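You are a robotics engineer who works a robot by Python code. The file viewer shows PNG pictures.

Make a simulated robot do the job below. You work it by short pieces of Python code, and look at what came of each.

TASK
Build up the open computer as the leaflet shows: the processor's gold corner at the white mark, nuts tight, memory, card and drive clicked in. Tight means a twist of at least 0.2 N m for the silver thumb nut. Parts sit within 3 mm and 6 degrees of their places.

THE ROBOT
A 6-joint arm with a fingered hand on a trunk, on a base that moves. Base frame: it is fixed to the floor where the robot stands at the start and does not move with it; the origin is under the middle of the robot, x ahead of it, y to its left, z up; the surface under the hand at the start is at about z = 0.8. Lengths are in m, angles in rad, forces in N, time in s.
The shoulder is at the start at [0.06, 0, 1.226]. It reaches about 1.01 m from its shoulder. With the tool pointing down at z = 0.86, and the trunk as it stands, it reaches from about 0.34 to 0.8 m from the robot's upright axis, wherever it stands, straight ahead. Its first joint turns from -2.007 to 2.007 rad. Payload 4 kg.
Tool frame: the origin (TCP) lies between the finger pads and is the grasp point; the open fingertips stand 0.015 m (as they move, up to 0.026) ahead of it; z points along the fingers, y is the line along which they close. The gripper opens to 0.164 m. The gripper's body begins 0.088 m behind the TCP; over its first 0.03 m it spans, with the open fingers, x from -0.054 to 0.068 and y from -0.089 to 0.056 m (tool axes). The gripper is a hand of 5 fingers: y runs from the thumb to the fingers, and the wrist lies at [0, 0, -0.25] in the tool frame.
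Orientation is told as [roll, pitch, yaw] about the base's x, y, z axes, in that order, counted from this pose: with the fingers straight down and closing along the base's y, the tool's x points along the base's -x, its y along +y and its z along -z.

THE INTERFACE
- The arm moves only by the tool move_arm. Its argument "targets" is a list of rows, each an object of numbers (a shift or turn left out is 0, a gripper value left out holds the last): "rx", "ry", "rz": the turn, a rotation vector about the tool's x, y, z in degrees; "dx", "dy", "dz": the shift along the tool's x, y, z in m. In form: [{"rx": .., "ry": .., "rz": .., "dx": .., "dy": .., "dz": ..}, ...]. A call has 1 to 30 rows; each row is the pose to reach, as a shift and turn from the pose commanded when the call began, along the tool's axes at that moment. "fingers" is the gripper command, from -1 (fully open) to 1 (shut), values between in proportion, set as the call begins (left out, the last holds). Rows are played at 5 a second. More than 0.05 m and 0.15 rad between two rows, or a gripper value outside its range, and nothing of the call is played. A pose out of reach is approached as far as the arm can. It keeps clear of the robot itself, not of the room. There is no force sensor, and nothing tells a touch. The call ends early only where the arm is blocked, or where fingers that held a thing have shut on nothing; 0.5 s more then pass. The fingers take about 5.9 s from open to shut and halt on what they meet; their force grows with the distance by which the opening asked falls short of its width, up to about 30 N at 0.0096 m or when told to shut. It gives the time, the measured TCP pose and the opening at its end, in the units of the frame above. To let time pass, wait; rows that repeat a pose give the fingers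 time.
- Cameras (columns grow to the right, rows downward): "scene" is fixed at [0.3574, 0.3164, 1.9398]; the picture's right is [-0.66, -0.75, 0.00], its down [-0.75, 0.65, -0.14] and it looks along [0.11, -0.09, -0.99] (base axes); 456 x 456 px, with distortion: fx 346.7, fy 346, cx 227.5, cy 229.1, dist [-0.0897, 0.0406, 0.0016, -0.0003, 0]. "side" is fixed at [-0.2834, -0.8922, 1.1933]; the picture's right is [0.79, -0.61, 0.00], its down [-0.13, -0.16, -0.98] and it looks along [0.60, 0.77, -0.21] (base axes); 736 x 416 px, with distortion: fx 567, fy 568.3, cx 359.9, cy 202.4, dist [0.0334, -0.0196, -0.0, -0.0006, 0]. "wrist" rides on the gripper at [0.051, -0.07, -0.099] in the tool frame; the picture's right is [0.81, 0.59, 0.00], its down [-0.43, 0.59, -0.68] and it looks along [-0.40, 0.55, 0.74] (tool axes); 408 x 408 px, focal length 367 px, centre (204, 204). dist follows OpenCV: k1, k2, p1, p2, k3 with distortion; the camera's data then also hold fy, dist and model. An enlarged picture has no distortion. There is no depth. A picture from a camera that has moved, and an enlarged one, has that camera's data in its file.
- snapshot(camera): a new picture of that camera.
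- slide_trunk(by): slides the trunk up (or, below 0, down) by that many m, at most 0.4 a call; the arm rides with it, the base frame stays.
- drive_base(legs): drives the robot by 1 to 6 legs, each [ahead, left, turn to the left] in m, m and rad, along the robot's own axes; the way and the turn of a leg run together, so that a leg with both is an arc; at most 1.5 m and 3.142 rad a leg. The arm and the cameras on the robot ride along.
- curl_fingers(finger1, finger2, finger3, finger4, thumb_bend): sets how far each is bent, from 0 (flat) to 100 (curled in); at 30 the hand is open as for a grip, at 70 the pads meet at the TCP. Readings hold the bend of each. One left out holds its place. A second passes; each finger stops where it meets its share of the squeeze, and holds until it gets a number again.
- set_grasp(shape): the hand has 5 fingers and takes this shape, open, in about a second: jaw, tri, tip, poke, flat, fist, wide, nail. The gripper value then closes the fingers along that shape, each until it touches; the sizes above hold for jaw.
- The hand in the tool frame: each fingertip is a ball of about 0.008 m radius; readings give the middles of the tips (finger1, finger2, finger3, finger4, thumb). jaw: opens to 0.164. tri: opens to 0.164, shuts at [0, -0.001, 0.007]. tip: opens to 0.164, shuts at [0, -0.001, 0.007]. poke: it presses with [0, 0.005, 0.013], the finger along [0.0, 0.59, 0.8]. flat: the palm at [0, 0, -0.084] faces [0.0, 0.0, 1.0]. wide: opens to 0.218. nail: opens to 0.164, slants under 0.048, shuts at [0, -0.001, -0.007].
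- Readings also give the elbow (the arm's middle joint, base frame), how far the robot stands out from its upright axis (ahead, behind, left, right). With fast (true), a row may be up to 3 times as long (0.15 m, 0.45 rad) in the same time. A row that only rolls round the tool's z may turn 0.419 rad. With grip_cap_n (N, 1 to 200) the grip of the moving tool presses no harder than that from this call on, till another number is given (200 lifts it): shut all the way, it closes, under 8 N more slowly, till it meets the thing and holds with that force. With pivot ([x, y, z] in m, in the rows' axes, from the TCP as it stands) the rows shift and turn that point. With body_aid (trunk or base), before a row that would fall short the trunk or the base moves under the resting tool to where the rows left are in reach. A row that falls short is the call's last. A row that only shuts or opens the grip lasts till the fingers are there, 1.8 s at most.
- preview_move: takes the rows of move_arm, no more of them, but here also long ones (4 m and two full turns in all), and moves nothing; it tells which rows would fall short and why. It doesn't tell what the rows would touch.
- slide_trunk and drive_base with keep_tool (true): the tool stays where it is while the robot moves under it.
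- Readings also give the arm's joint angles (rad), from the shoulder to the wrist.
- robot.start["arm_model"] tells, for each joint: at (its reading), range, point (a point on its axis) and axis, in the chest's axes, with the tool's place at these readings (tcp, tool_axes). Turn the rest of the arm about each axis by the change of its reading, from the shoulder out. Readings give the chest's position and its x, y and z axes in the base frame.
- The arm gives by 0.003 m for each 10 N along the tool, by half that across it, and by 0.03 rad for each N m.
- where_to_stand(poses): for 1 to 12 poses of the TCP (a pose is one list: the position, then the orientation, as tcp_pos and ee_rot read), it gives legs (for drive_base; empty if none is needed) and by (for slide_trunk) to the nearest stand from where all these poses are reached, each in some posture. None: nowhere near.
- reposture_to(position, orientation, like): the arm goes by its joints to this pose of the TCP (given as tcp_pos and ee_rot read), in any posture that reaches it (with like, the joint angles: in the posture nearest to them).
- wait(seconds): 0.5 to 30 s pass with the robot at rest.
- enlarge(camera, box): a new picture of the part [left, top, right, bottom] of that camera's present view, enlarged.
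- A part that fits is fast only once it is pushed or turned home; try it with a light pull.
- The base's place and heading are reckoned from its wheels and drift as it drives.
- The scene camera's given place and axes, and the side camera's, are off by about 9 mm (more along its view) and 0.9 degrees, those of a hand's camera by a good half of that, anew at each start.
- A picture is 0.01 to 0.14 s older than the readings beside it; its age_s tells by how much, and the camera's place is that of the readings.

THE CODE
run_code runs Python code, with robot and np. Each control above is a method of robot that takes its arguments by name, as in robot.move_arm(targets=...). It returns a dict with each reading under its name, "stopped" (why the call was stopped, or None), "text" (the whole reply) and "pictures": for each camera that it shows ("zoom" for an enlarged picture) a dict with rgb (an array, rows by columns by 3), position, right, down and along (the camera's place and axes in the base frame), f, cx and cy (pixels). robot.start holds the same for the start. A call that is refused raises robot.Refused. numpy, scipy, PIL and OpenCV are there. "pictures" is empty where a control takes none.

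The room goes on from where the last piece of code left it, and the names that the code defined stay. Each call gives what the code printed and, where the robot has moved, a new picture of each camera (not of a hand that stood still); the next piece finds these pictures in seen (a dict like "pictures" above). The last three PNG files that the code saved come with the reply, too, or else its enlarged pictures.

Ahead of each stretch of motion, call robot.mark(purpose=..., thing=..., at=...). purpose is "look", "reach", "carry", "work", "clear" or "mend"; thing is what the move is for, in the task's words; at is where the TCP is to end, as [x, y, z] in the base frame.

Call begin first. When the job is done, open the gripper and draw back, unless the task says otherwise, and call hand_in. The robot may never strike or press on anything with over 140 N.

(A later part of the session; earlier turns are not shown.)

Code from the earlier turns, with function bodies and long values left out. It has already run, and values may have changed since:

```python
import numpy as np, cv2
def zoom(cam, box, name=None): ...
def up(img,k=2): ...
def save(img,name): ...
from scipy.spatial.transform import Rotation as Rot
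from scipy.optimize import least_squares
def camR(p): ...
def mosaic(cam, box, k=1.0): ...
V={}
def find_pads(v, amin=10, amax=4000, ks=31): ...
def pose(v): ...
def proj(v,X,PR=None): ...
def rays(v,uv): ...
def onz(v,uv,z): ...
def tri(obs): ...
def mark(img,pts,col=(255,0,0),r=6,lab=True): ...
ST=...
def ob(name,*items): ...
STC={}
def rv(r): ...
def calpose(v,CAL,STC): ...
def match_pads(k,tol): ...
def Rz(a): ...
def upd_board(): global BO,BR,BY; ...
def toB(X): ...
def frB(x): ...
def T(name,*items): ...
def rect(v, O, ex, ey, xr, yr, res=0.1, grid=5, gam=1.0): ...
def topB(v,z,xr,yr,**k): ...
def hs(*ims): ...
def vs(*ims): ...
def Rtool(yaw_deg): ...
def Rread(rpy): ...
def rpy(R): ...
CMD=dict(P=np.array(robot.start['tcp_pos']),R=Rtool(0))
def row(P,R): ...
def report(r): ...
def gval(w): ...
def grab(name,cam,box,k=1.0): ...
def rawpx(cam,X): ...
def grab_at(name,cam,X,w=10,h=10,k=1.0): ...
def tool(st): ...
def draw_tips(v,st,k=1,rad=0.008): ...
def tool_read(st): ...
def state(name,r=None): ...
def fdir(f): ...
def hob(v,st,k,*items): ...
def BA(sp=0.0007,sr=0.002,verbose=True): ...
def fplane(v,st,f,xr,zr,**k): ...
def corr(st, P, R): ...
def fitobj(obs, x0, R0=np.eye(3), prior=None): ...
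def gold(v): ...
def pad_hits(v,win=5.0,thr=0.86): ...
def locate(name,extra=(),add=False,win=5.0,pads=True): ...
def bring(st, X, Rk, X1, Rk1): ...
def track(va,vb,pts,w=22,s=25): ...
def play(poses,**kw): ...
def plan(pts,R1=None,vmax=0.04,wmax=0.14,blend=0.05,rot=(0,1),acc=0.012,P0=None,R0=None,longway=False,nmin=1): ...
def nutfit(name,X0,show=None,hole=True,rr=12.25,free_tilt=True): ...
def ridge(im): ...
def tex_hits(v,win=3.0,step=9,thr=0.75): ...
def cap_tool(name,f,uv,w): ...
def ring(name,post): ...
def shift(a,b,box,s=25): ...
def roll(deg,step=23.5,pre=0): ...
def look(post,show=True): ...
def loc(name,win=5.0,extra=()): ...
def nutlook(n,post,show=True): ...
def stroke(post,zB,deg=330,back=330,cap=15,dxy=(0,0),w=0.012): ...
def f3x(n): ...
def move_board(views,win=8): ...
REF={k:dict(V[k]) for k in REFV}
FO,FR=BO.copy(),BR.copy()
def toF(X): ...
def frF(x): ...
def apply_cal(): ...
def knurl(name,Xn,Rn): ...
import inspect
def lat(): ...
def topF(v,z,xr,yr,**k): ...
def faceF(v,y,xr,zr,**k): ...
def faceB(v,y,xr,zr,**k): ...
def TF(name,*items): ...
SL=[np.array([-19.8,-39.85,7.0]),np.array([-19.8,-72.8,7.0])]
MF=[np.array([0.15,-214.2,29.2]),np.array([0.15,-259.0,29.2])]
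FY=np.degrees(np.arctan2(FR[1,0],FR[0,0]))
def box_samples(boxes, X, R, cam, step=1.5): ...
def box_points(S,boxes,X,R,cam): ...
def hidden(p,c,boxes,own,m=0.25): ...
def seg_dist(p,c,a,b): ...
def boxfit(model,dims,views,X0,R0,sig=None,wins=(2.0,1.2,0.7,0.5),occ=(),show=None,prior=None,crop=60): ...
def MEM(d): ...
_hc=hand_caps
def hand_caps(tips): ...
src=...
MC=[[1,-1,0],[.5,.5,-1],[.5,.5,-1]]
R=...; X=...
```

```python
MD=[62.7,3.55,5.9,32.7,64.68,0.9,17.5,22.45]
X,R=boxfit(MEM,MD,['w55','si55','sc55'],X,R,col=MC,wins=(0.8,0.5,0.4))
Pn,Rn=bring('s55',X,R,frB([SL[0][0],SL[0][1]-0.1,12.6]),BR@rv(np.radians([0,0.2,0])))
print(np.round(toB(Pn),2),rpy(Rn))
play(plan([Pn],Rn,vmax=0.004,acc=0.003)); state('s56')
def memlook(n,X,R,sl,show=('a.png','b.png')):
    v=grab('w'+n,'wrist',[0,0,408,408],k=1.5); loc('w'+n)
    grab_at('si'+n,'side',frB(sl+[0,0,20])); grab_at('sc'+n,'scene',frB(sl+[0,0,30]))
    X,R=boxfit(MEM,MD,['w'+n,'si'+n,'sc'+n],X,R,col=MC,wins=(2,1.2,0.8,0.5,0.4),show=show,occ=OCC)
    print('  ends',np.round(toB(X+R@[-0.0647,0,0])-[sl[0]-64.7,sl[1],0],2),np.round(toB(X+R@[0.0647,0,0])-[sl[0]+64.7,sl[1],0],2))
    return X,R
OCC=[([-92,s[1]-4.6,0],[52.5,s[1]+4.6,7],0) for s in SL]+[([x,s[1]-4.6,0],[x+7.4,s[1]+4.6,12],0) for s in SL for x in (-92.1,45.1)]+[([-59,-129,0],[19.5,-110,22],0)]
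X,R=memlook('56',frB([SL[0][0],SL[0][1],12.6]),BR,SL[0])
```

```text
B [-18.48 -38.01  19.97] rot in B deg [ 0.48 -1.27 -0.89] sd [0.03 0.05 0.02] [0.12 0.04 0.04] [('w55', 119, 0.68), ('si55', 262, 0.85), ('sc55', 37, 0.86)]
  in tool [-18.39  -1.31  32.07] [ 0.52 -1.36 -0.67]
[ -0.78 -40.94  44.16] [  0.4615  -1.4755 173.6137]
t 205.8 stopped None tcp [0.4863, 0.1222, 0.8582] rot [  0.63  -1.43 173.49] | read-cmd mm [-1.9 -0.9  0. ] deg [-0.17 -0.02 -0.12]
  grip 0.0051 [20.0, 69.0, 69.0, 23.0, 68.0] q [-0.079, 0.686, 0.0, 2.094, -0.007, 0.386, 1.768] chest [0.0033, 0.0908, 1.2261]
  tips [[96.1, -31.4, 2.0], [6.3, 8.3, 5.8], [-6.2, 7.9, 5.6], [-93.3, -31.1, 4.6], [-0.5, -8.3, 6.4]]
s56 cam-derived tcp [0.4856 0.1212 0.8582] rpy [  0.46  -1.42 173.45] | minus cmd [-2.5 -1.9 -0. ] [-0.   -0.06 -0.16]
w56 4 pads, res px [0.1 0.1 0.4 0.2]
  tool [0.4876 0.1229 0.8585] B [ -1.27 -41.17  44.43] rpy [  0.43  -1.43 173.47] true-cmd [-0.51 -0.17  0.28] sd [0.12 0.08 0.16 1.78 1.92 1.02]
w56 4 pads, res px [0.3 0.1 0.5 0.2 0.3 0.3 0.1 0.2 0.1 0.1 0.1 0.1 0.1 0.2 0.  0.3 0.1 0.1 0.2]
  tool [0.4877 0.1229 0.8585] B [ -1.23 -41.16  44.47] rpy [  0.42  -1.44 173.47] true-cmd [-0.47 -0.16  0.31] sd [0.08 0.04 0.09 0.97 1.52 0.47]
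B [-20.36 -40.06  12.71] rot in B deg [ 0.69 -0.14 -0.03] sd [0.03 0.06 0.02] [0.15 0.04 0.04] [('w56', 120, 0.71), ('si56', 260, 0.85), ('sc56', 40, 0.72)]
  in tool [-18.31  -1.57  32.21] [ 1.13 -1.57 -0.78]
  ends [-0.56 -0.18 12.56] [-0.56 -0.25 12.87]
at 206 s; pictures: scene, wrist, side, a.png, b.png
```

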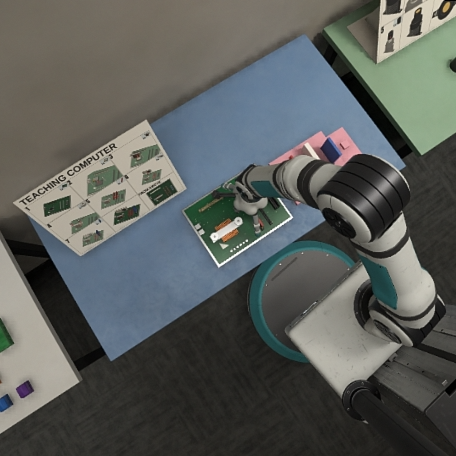

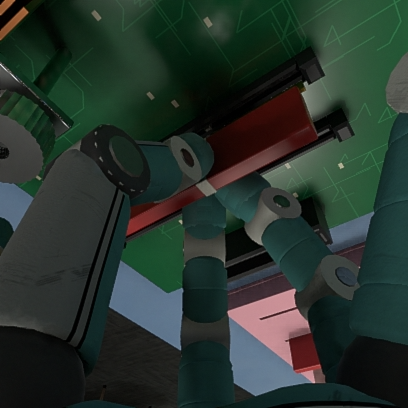

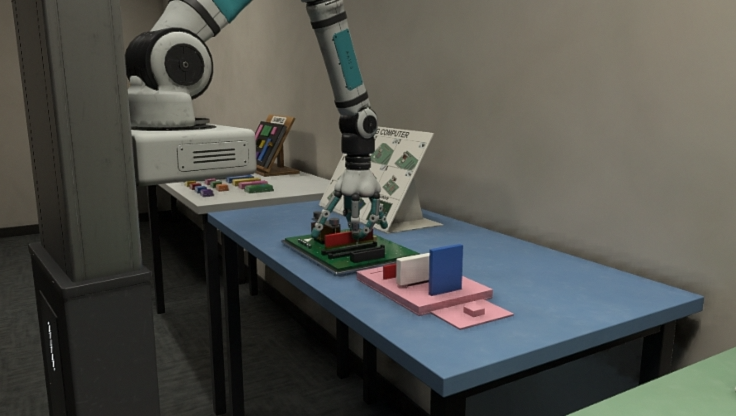

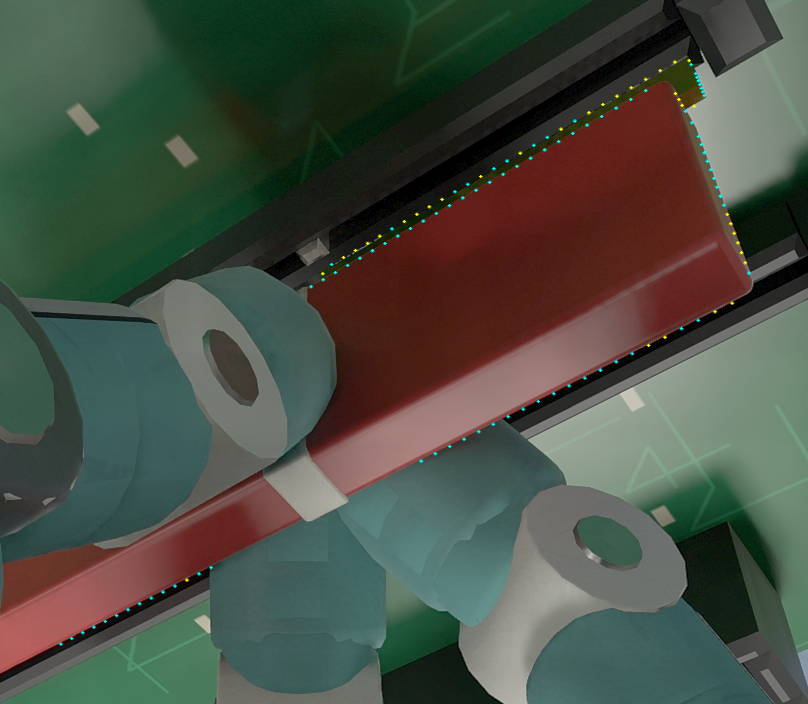

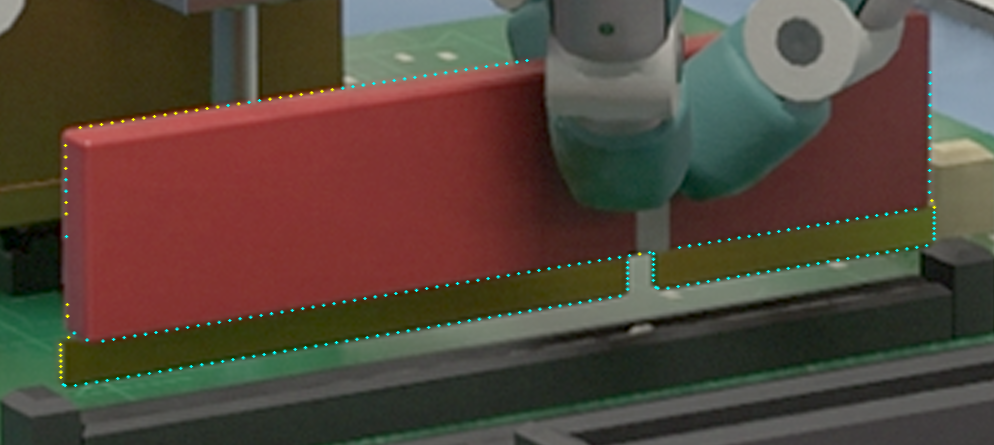

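```python
Pn=CMD['P']+BR@np.array([0.55,0.3,-10.2])*1e-3
play(plan([Pn],vmax=0.003,acc=0.002)); state('s57')
X,R=memlook('57',frB([SL[0][0],SL[0][1],3.0]),BR,SL[0])
```

```text
t 207.0 stopped None tcp [0.4892, 0.1223, 0.8524] rot [  0.52  -1.43 173.49] | read-cmd mm [ 0.5 -1.   4.4] deg [-0.06 -0.04 -0.12]
  grip 0.006 [20.0, 70.0, 70.0, 23.0, 68.0] q [-0.077, 0.709, 0.0, 2.082, -0.005, 0.375, 1.765] chest [0.0005, 0.0913, 1.2259]
  tips [[96.1, -31.4, 2.0], [6.3, 8.3, 5.8], [-6.2, 7.4, 6.7], [-93.3, -31.1, 4.6], [-0.5, -8.3, 6.4]]
s57 cam-derived tcp [0.4879 0.1223 0.8511] rpy [  0.4   -1.39 173.44] | minus cmd [-0.9 -1.   3.1] [ 0.05 -0.09 -0.18]
w57 5 pads, res px [0.1 0.2 0.1 0.4 0.2]
  tool [0.489  0.1226 0.8517] B [  0.07 -41.26  37.69] rpy [  0.37  -1.4  173.48] true-cmd [ 0.22 -0.66  3.73] sd [0.09 0.07 0.14 1.67 1.44 0.89]
w57 5 pads, res px [0.3 0.1 0.  0.6 0.3 0.4 0.4 0.1 0.3 0.1 0.1 0.1 0.  0.2 0.2 0.  0.3 0.5 0.3 0.2 0.4]
  tool [0.489  0.1227 0.8517] B [  0.09 -41.22  37.69] rpy [  0.4   -1.42 173.49] true-cmd [ 0.25 -0.62  3.74] sd [0.05 0.03 0.07 0.78 1.13 0.38]
B [-19.52 -39.75   7.18] rot in B deg [ 0.87  0.53 -0.14] sd [0.03 0.05 0.02] [0.12 0.04 0.04] [('w57', 90, 0.94), ('si57', 198, 0.78), ('sc57', 36, 0.86)]
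  in tool [-18.83  -1.94  30.98] [ 1.29 -0.88 -0.9 ]
  ends [0.28 0.26 7.78] [ 0.27 -0.06  6.57]
at 207 s; pictures: scene, wrist, side, a.png, b.png
```

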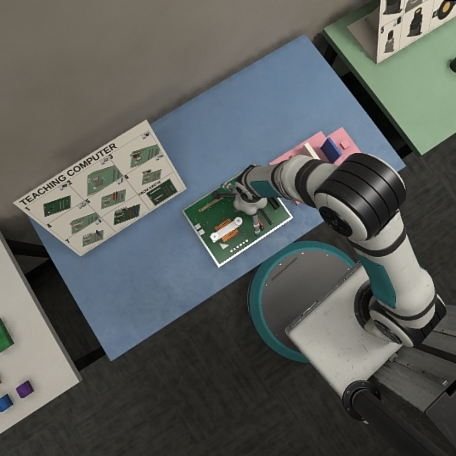

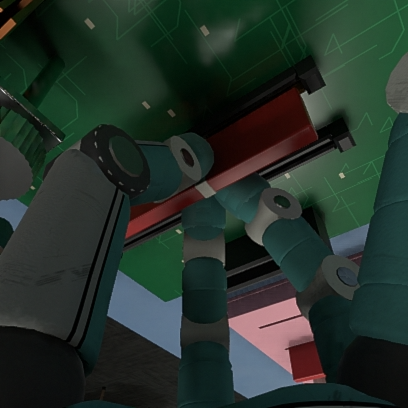

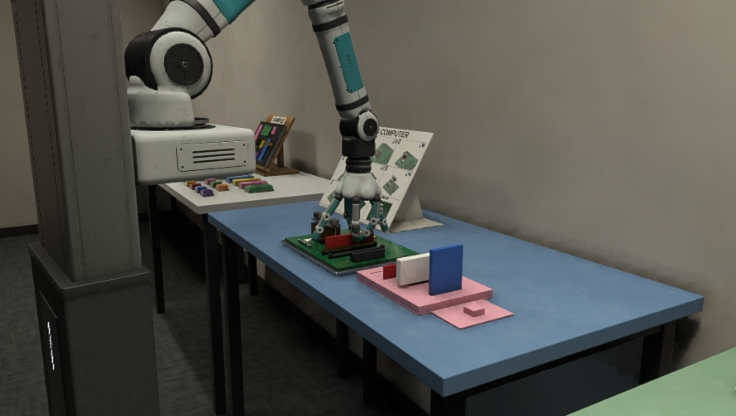

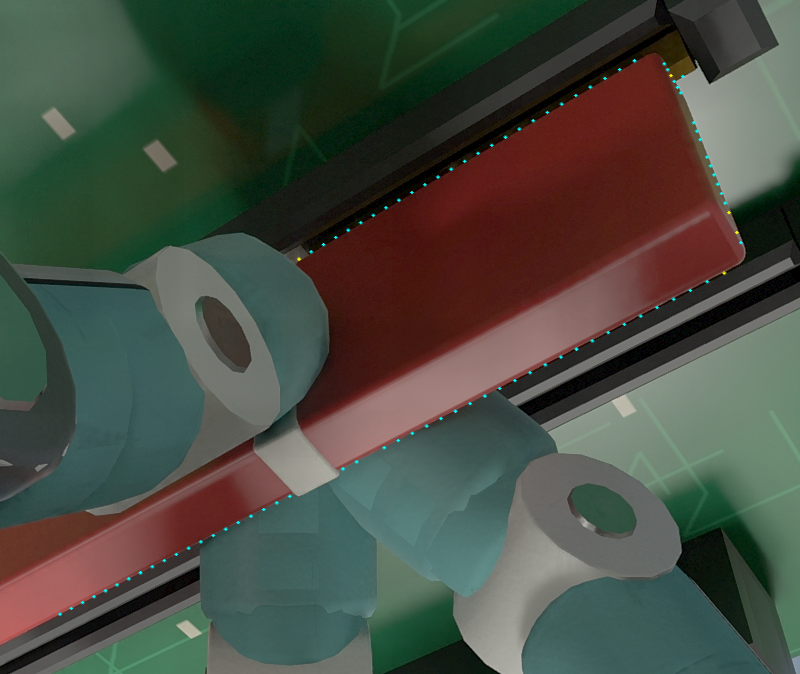

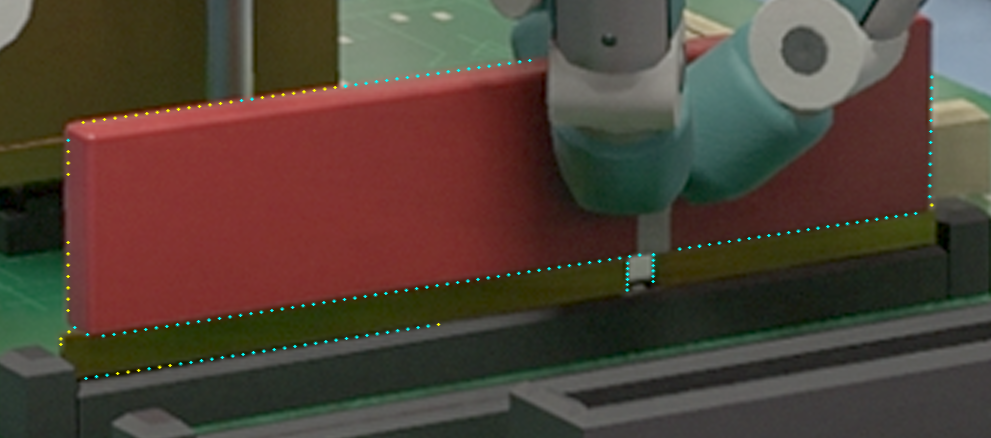

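```python
def bright(im,g=0.45,k=1.3): return np.clip(255*k*(im/255.)**g,0,255).astype(np.uint8)
p=robot.enlarge(camera='wrist',box=[262,50,330,118])['pictures']['zoom']; p2=robot.enlarge(camera='wrist',box=[185,95,253,163])['pictures']['zoom']
save(up(hs(bright(p['rgb']),bright(p2['rgb'])),1.8),'a.png')
v=V['si57']; save(bright(faceB(v,SL[0][1],(-100,60),(-3,22),res=0.1,grid=5),0.5,1.3),'b.png')
save(vs(bright(topB(REF['w0b'],8,(-95,-65),(-47,-32),res=0.025,grid=2),0.6,1.3),bright(topB(V['w55'],8,(25,55),(-47,-32),res=0.025,grid=2),0.6,1.3)),'c.png')
```

```text
at 207 s; pictures: a.png, b.png, c.png
```

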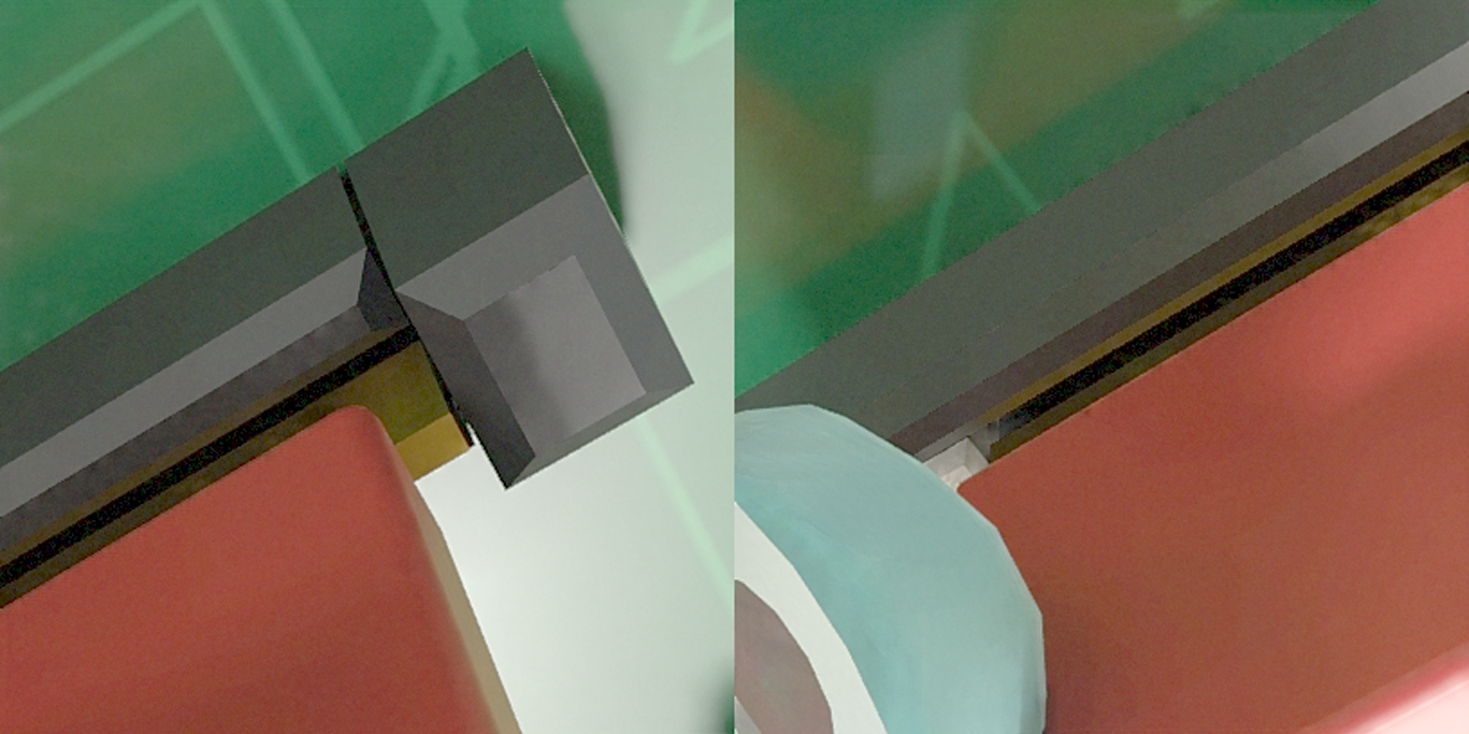

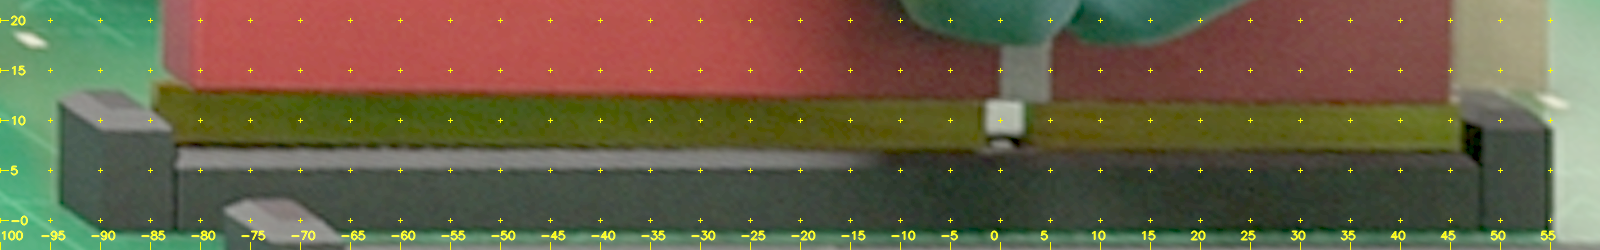

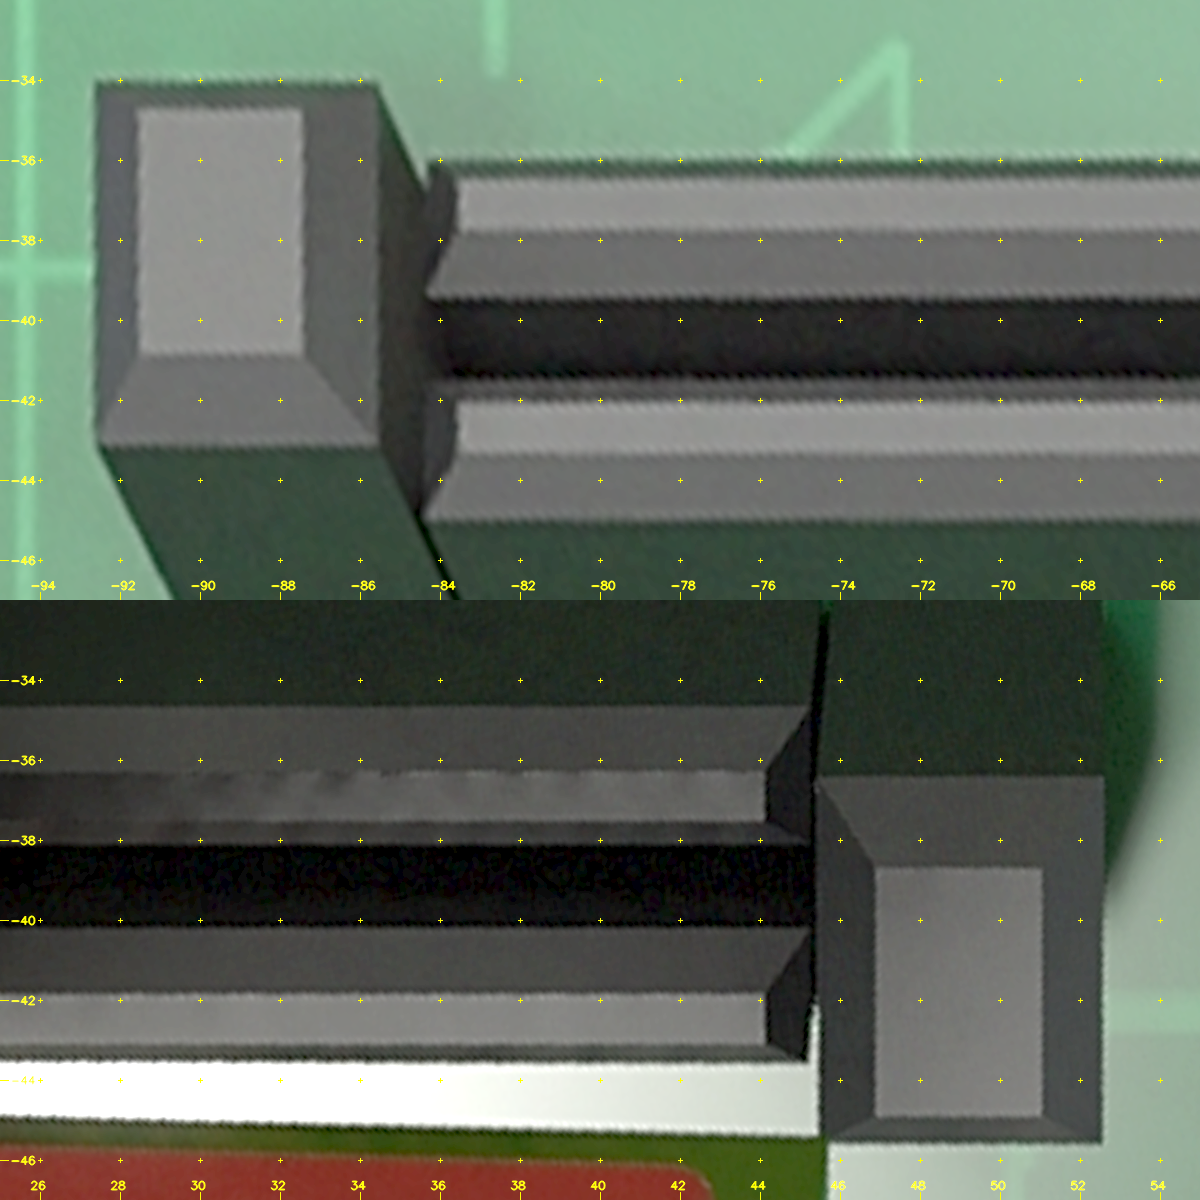

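```python
v=grab('z57','wrist',[195,60,325,150])
save(bright(topB(v,6.6,(-2,48),(-46,-33),res=0.03,grid=1*2),0.45,1.4),'a.png')
save(hs(bright(topB(V['sc57'],13.6,(-95,-70),(-52,-30),res=0.04,grid=2),0.6,1.1),bright(topB(V['sc57'],40.4,(-95,-70),(-52,-30),res=0.04,grid=2),0.6,1.1)),'b.png')
save(vs(bright(faceB(V['si57'],-40.55,(-96,-50),(0,18),res=0.035,grid=2),0.45,1.4),bright(faceB(V['si57'],-40.55,(8,54),(0,18),res=0.035,grid=2),0.45,1.4)),'c.png')
```

```text
at 207 s; pictures: a.png, b.png, c.png
```

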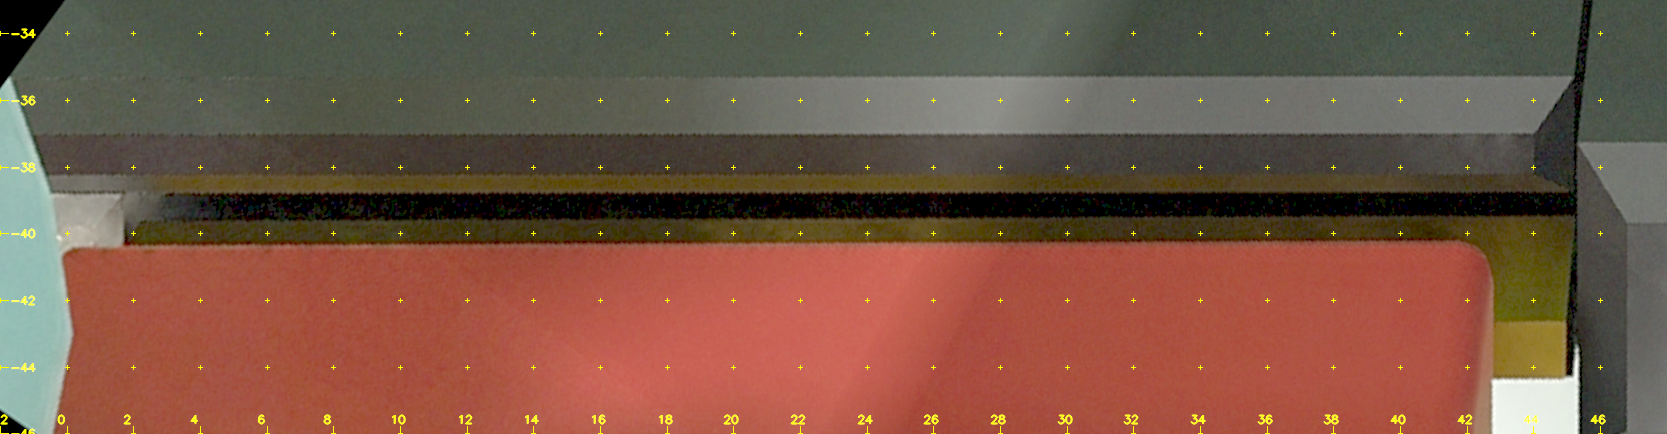

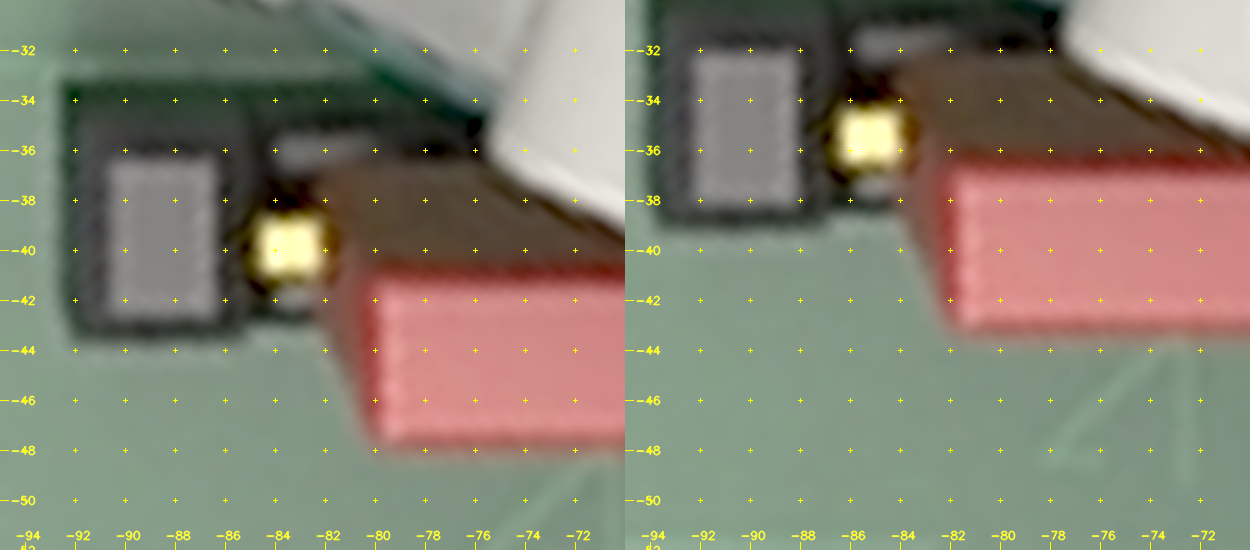

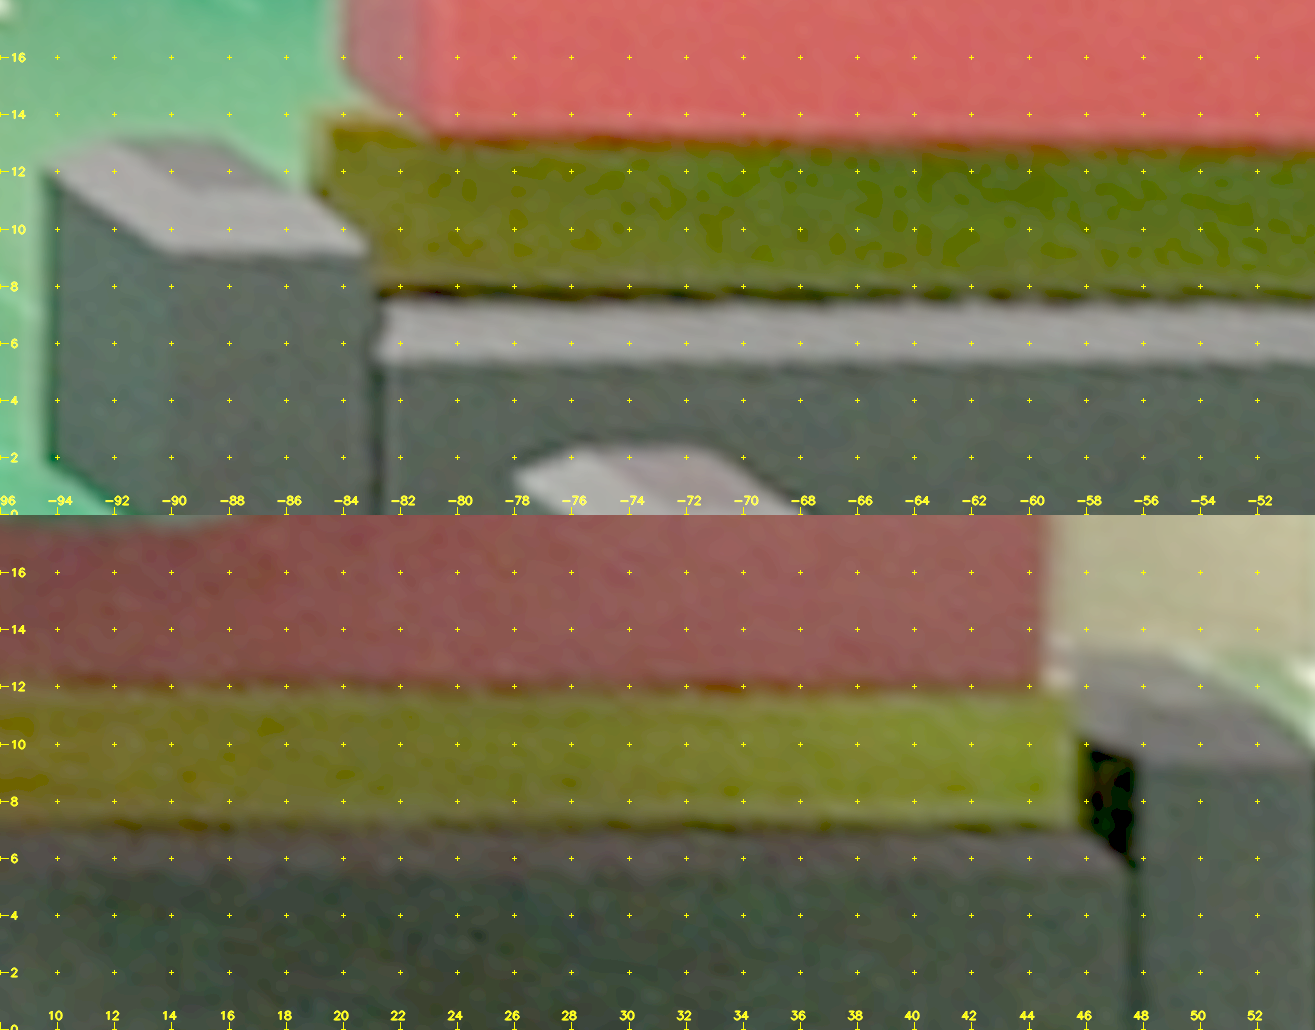

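```python
Pn=CMD['P']+BR@np.array([0,0.5,-4.0])*1e-3
robot.mark(purpose='work',thing='memory',at=[float(x) for x in Pn])
play([(CMD['P'],CMD['R'])]+plan([Pn],vmax=0.002,acc=0.002),fingers=1.0,grip_cap_n=30); state('s58')
X,R=memlook('58',tool('s58')[0]+(X-tool('s57')[0]),R,SL[0])
```

```text
t 208.2 stopped None tcp [0.4884, 0.1228, 0.848] rot [  0.63  -1.43 173.49] | read-cmd mm [-0.4 -1.   4. ] deg [-0.17 -0.02 -0.12]
  grip 0.0062 [20.0, 70.0, 70.0, 26.0, 68.0] q [-0.079, 0.719, 0.0, 2.077, -0.007, 0.37, 1.768] chest [0.0007, 0.0912, 1.2257]
  tips [[96.1, -31.4, 2.0], [4.8, 6.4, 5.5], [-6.2, 7.4, 6.7], [-89.3, -28.7, 4.6], [-0.5, -8.3, 6.4]]
s58 cam-derived tcp [0.4874 0.1225 0.8473] rpy [  0.41  -1.44 173.4 ] | minus cmd [-1.4 -1.3  3.3] [ 0.04 -0.04 -0.22]
w58 5 pads, res px [0.1 0.2 0.1 0.3 0.2]
  tool [0.4893 0.1234 0.8477] B [  0.26 -40.44  33.67] rpy [  0.38  -1.46 173.49] true-cmd [ 0.45 -0.36  3.71] sd [0.09 0.06 0.14 1.68 1.43 0.92]
w58 5 pads, res px [0.3 0.1 0.  0.5 0.3 0.3 0.2 0.3 0.4 0.1 0.1 0.1 0.  0.1 0.2 0.  0.2 0.1 0.1 0.3 0.1 0.4]
  tool [0.4893 0.1235 0.8477] B [  0.28 -40.39  33.67] rpy [  0.41  -1.47 173.51] true-cmd [ 0.47 -0.32  3.72] sd [0.04 0.03 0.06 0.69 1.08 0.36]
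B [-19.92 -39.48   3.6 ] rot in B deg [ 0.34  1.35 -0.22] sd [0.05 0.06 0.03] [0.13 0.05 0.05] [('w58', 90, 0.73), ('si58', 151, 0.67), ('sc58', 38, 0.79)]
  in tool [-19.4   -1.41  30.58] [ 0.77 -0.11 -0.99]
  ends [-0.1   0.63  5.13] [-0.14  0.12  2.07]
at 208 s; pictures: scene, wrist, side, a.png, b.png
```

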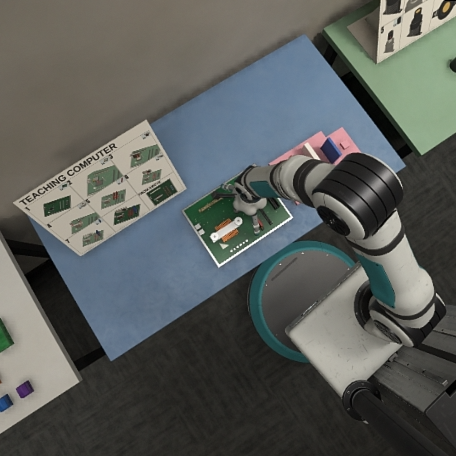

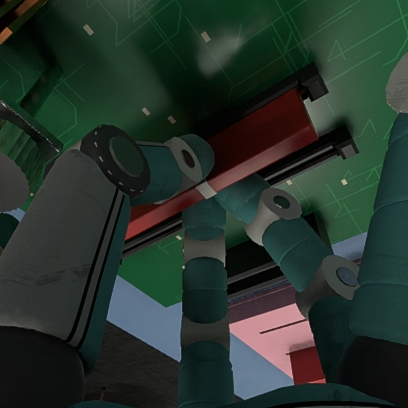

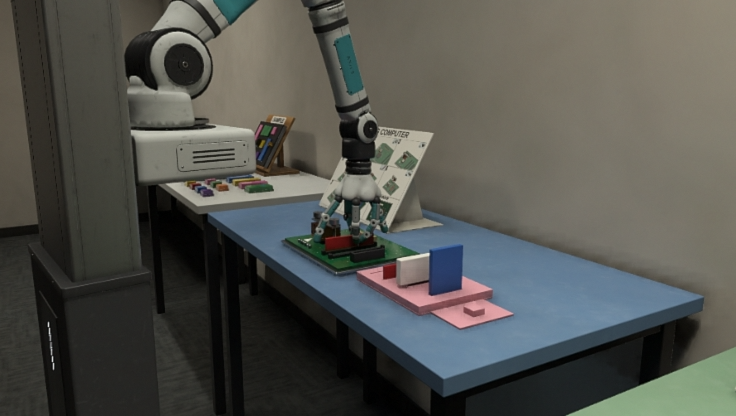

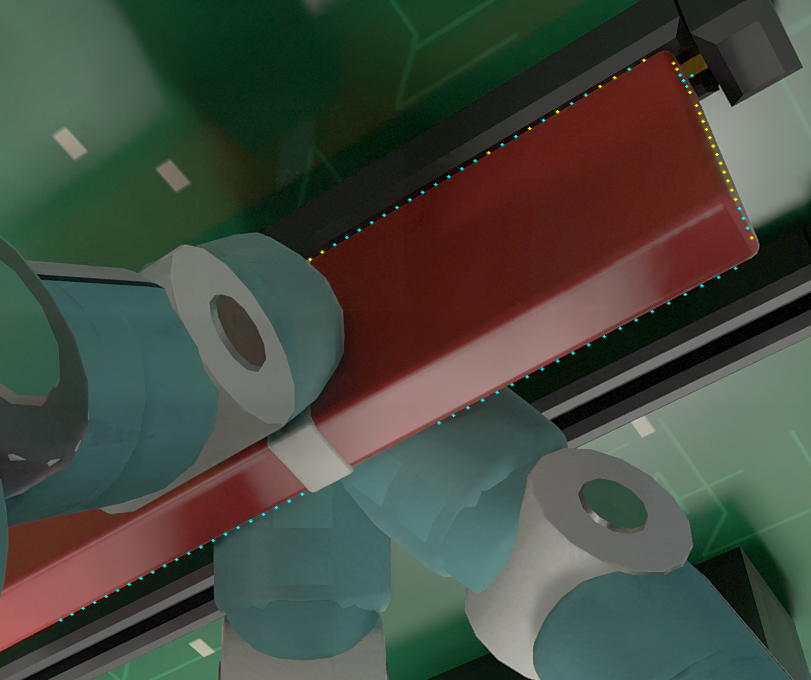

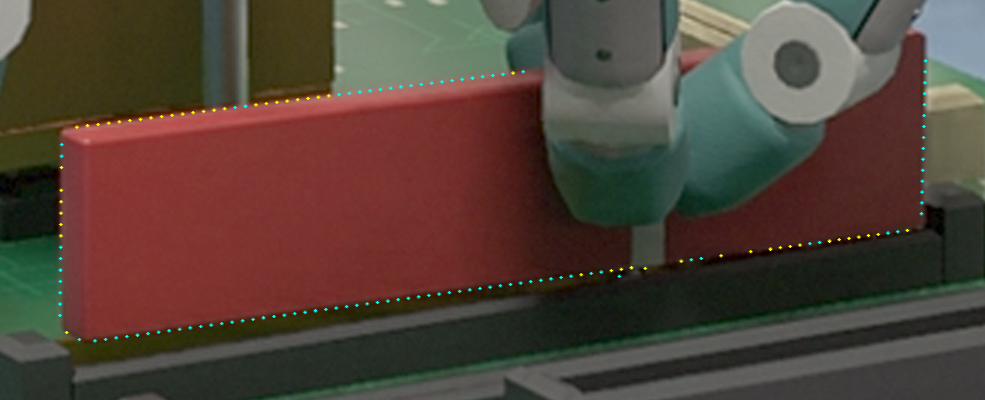

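```python
Pn=CMD['P']+BR@np.array([-0.7,0,-7.0])*1e-3; Rn=rv(BR[:,1]*np.radians(-1.5))@CMD['R']
robot.mark(purpose='work',thing='memory',at=[float(x) for x in Pn])
play(plan([Pn],Rn,vmax=0.002,acc=0.002)); state('s59')
X,R=memlook('59',frB([SL[0][0],SL[0][1],2.2]),BR,SL[0])
```

```text
t 209.4 stopped None tcp [0.4881, 0.1234, 0.8468] rot [  0.46  -0.11 173.61] | read-cmd mm [-0.  -0.5  9.8] deg [ 0.04  0.14 -0.01]
  grip 0.0067 [20.0, 70.0, 70.0, 27.0, 68.0] q [-0.082, 0.717, 0.0, 2.093, -0.021, 0.332, 1.784] chest [0.0006, 0.0901, 1.226]
  tips [[96.1, -31.4, 2.0], [4.8, 7.9, 4.5], [-6.2, 7.4, 6.7], [-89.3, -28.7, 4.6], [0.1, -8.5, 4.8]]
s59 cam-derived tcp [0.4862 0.1222 0.8459] rpy [  0.53  -0.06 173.51] | minus cmd [-1.9 -1.7  8.9] [-0.04  0.09 -0.1 ]
w59 5 pads, res px [0.2 0.1 0.1 0.4 0.3]
  tool [0.4885 0.1236 0.8458] B [ -0.56 -40.35  31.75] rpy [  0.47  -0.08 173.59] true-cmd [ 0.34 -0.26  8.79] sd [0.09 0.06 0.14 1.76 1.43 0.91]
w59 5 pads, res px [0.3 0.  0.1 0.5 0.3 0.3 0.3 0.3 0.3 0.1 0.  0.1 0.5 0.  0.1 0.2 0.1 0.4 0.1 0.5 0.2 0.1 0.2]
  tool [0.4885 0.1236 0.8458] B [ -0.51 -40.34  31.82] rpy [  0.42  -0.1  173.57] true-cmd [ 0.4  -0.25  8.86] sd [0.04 0.03 0.06 0.7  1.06 0.34]
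B [-19.87 -39.4    1.94] rot in B deg [ 1.03  0.09 -0.29] sd [0.05 0.05 0.03] [0.13 0.04 0.04] [('w59', 90, 0.77), ('si59', 139, 0.76), ('sc59', 36, 0.86)]
  in tool [-19.3   -1.44  29.9 ] [ 1.45  0.01 -1.12]
  ends [-0.07  0.77  2.04] [-0.07  0.12  1.83]
at 209 s; pictures: scene, wrist, side, a.png, b.png
```

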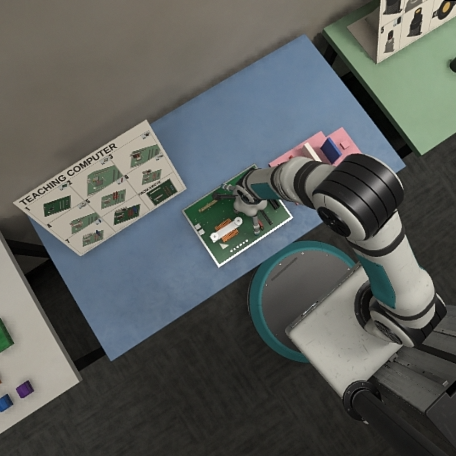

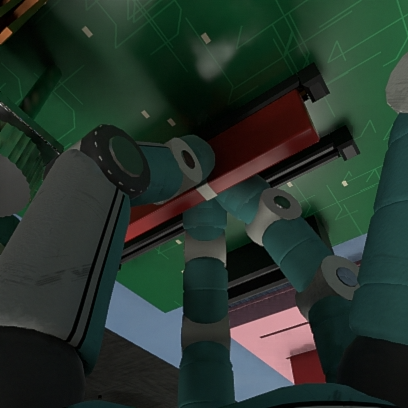

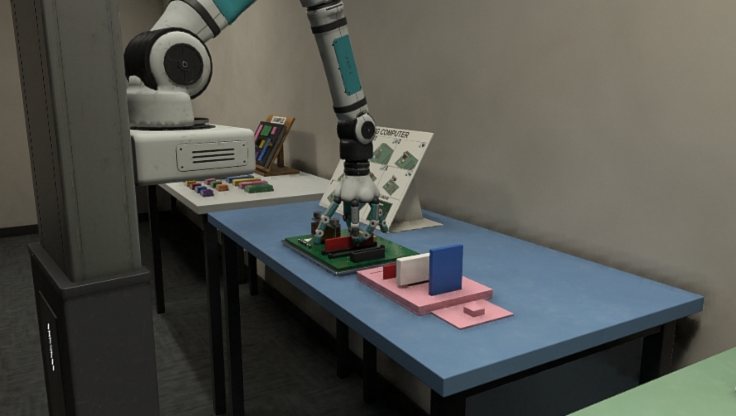

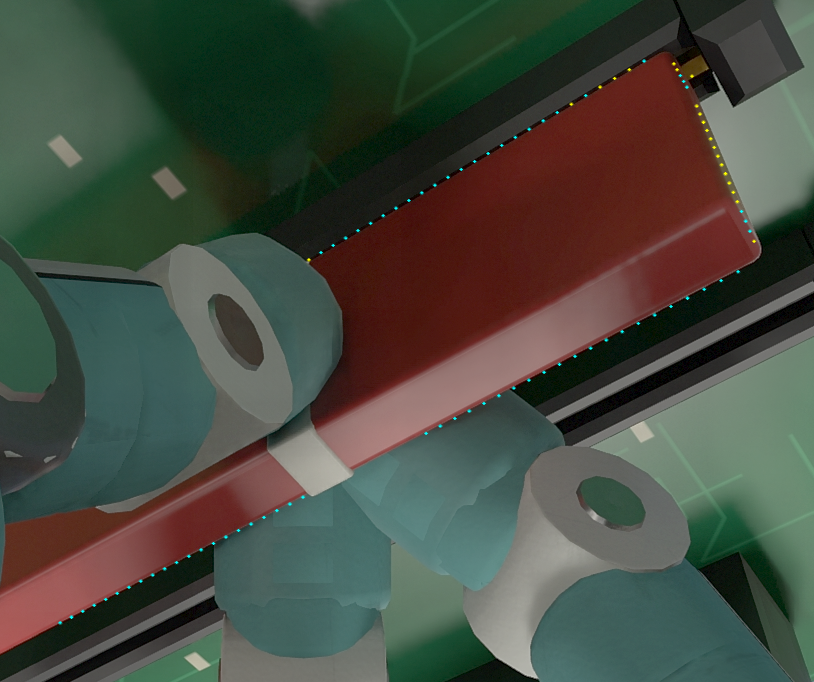

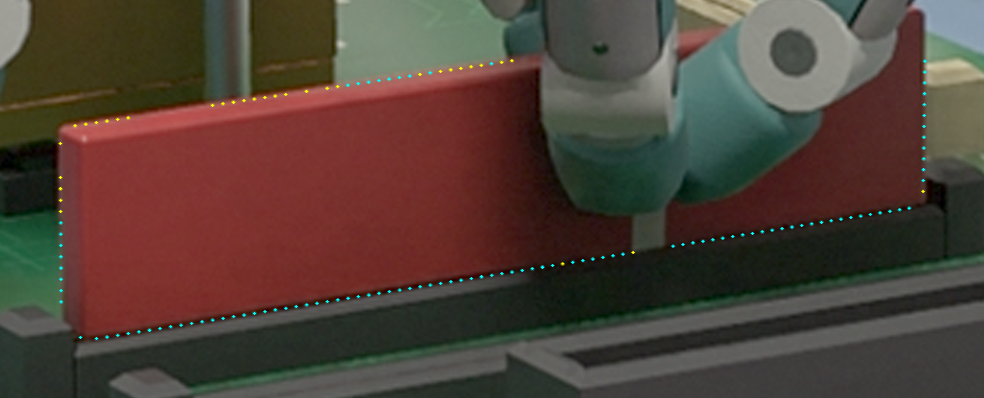

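```python
Pn=CMD['P'].copy(); Pn[2]=frB([0,0,35.2])[2]
robot.mark(purpose='work',thing='memory',at=[float(x) for x in Pn])
play(plan([Pn],vmax=0.005,acc=0.003)); state('s60')
X,R=memlook('60',X,R,SL[0],show=None)
```

```text
t 210.4 stopped None tcp [0.4877, 0.1232, 0.8474] rot [  0.52  -0.29 173.49] | read-cmd mm [-0.4 -0.7 -1.8] deg [ 0.    0.31 -0.12]
  grip 0.006 [20.0, 70.0, 70.0, 27.0, 68.0] q [-0.082, 0.707, 0.0, 2.101, -0.023, 0.337, 1.787] chest [0.0032, 0.0918, 1.2253]
  tips [[96.1, -31.4, 2.0], [5.9, 8.2, 5.3], [-6.4, 8.1, 6.1], [-88.5, -29.0, 4.6], [0.1, -8.5, 4.8]]
s60 cam-derived tcp [0.4869 0.1232 0.846 ] rpy [  0.61  -0.2  173.54] | minus cmd [-1.2 -0.7 -3.2] [-0.1   0.24 -0.08]
w60 5 pads, res px [0.2 0.1 0.1 0.5 0.3]
  tool [0.4881 0.1237 0.8475] B [ -0.9  -40.36  33.47] rpy [  0.56  -0.23 173.57] true-cmd [ 0.   -0.23 -1.73] sd [0.09 0.06 0.14 1.72 1.44 0.88]
w60 5 pads, res px [0.3 0.1 0.1 0.5 0.2 0.2 0.2 0.3 0.3 0.1 0.1 0.1 0.3 0.  0.1 0.2 0.1 0.2 0.1 0.3 0.1 0.2 0.1]
  tool [0.4882 0.1237 0.8476] B [ -0.84 -40.36  33.55] rpy [  0.49  -0.24 173.55] true-cmd [ 0.07 -0.23 -1.65] sd [0.04 0.03 0.06 0.71 1.07 0.34]
B [-20.02 -39.46   2.02] rot in B deg [ 1.02  0.17 -0.33] sd [0.05 0.06 0.03] [0.14 0.05 0.04] [('w60', 82, 0.73), ('si60', 149, 0.7), ('sc60', 36, 0.75)]
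  in tool [-19.03  -1.44  31.6 ] [ 1.52 -0.06 -1.14]
  ends [-0.22  0.76  2.21] [-0.22  0.02  1.83]
at 210 s; pictures: scene, wrist, side, 1641_zoom.png, 1642_zoom.png, 1643_zoom.png
```

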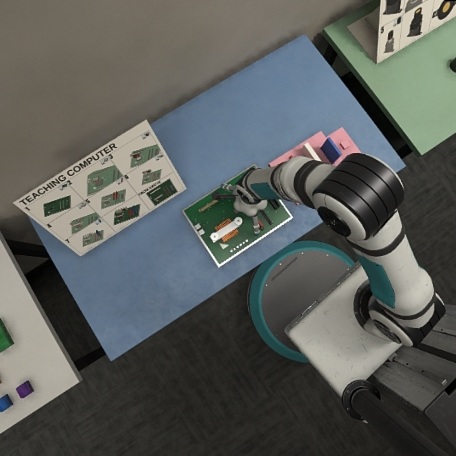

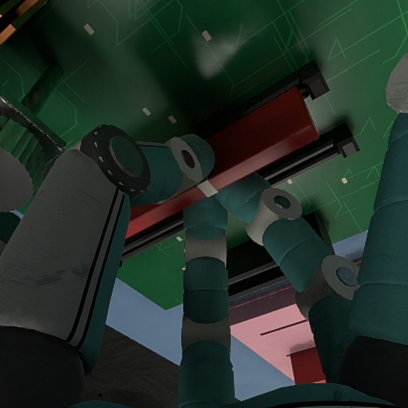

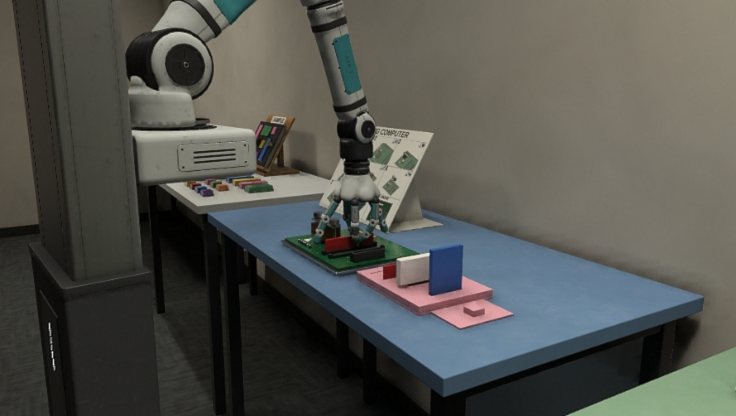

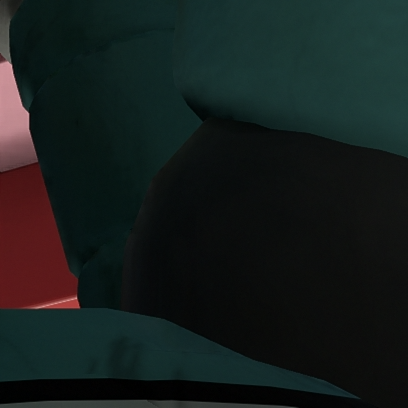

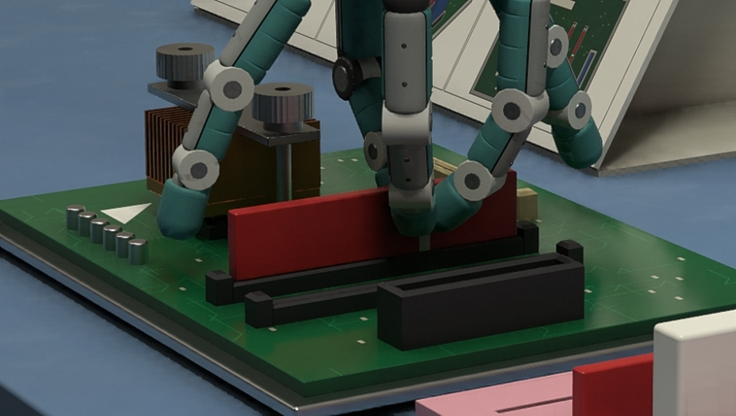

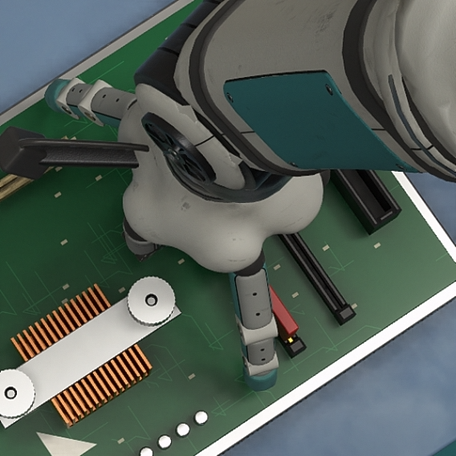

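```python
SL=[np.array([-19.8,-39.75,7.0]),np.array([-19.8,-72.7,7.0])]
U=CMD['P']+[0,0,0.036]; H=frF(MF[1]+[0.3,0.3,24])
robot.mark(purpose='clear',thing='memory',at=[float(x) for x in U])
play([(CMD['P'],CMD['R'])],fingers=gval(0.018))
robot.mark(purpose='reach',thing='memory',at=[float(x) for x in frF(MF[1]+[0,0,0.6])])
pl=plan([U,H+[0,0,0.018],H],Rtool(FY+180.2),vmax=0.03,acc=0.008,blend=0.03); print(len(pl))
play(pl); state('s61')
v=grab('w61','wrist',[0,0,408,408],k=1.5); STC.setdefault('s61',np.zeros(6))
save(topF(v,29.2,(-75,75),(-290,-225),res=0.12,grid=5,gam=0.6),'a.png'); print(toF(tool('s61')[0]),toF(CMD['P']))
save(bright(v['rgb'],0.6,1),'b.png')
X,R=boxfit(MEM,MD,['w61'],frF(MF[1]-[0,0,32.6]),FR,col=[[1,-1,0],[0,0,0],[0,0,0]],prior=0.001); print(toF(X))
```

```text
t 211.9 stopped None tcp [0.4864, 0.1236, 0.8498] rot [  0.63  -0.29 173.61] | read-cmd mm [-1.7 -0.3  0.6] deg [-0.11  0.33 -0.01]
  grip 0.0172 [12.0, 66.0, 66.0, 12.0, 66.0] q [-0.082, 0.703, 0.0, 2.105, -0.024, 0.339, 1.787] chest [0.0014, 0.0905, 1.2259]
  tips [[106.1, -33.5, -4.9], [10.8, 12.8, 7.2], [-9.8, 12.5, 6.3], [-105.6, -33.7, -3.8], [-0.1, -16.9, 6.4]]
13
t 215.5 stopped None tcp [0.4591, -0.0893, 0.8692] rot [  0.29  -0.17 172.46] | read-cmd mm [-2.  -1.3  2. ] deg [-0.26  0.21  0.01]
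  grip 0.0174 [0.0, 66.0, 66.0, 0.0, 66.0] q [0.417, 0.667, 0.0, 2.089, -0.012, 0.386, 1.295] chest [0.0011, 0.0898, 1.225]
  tips [[112.1, -35.8, -11.2], [10.8, 12.8, 7.2], [-9.9, 13.9, 6.9], [-111.2, -36.0, -8.9], [0.5, -17.0, 7.0]]
s61 cam-derived tcp [ 0.4591 -0.089   0.8682] rpy [  0.27  -0.19 172.5 ] | minus cmd [-2.  -0.9  1. ] [-0.24  0.22  0.05]
[  -1.3949 -259.881    54.1667] [   0.45 -258.7    53.2 ]
B [  -2.34 -256.42   -4.62] rot in B deg [-0.   -0.01 -0.52] sd [0.03 0.14 0.27] [0.06 0.05 0.04] [('w61', 113, 0.98)]
  in tool [ 0.68  1.21 58.79] [ 0.27 -0.2  -0.28]
[  -0.8976 -261.3636   -4.6159]
at 216 s; pictures: scene, wrist, side, a.png, b.png
```

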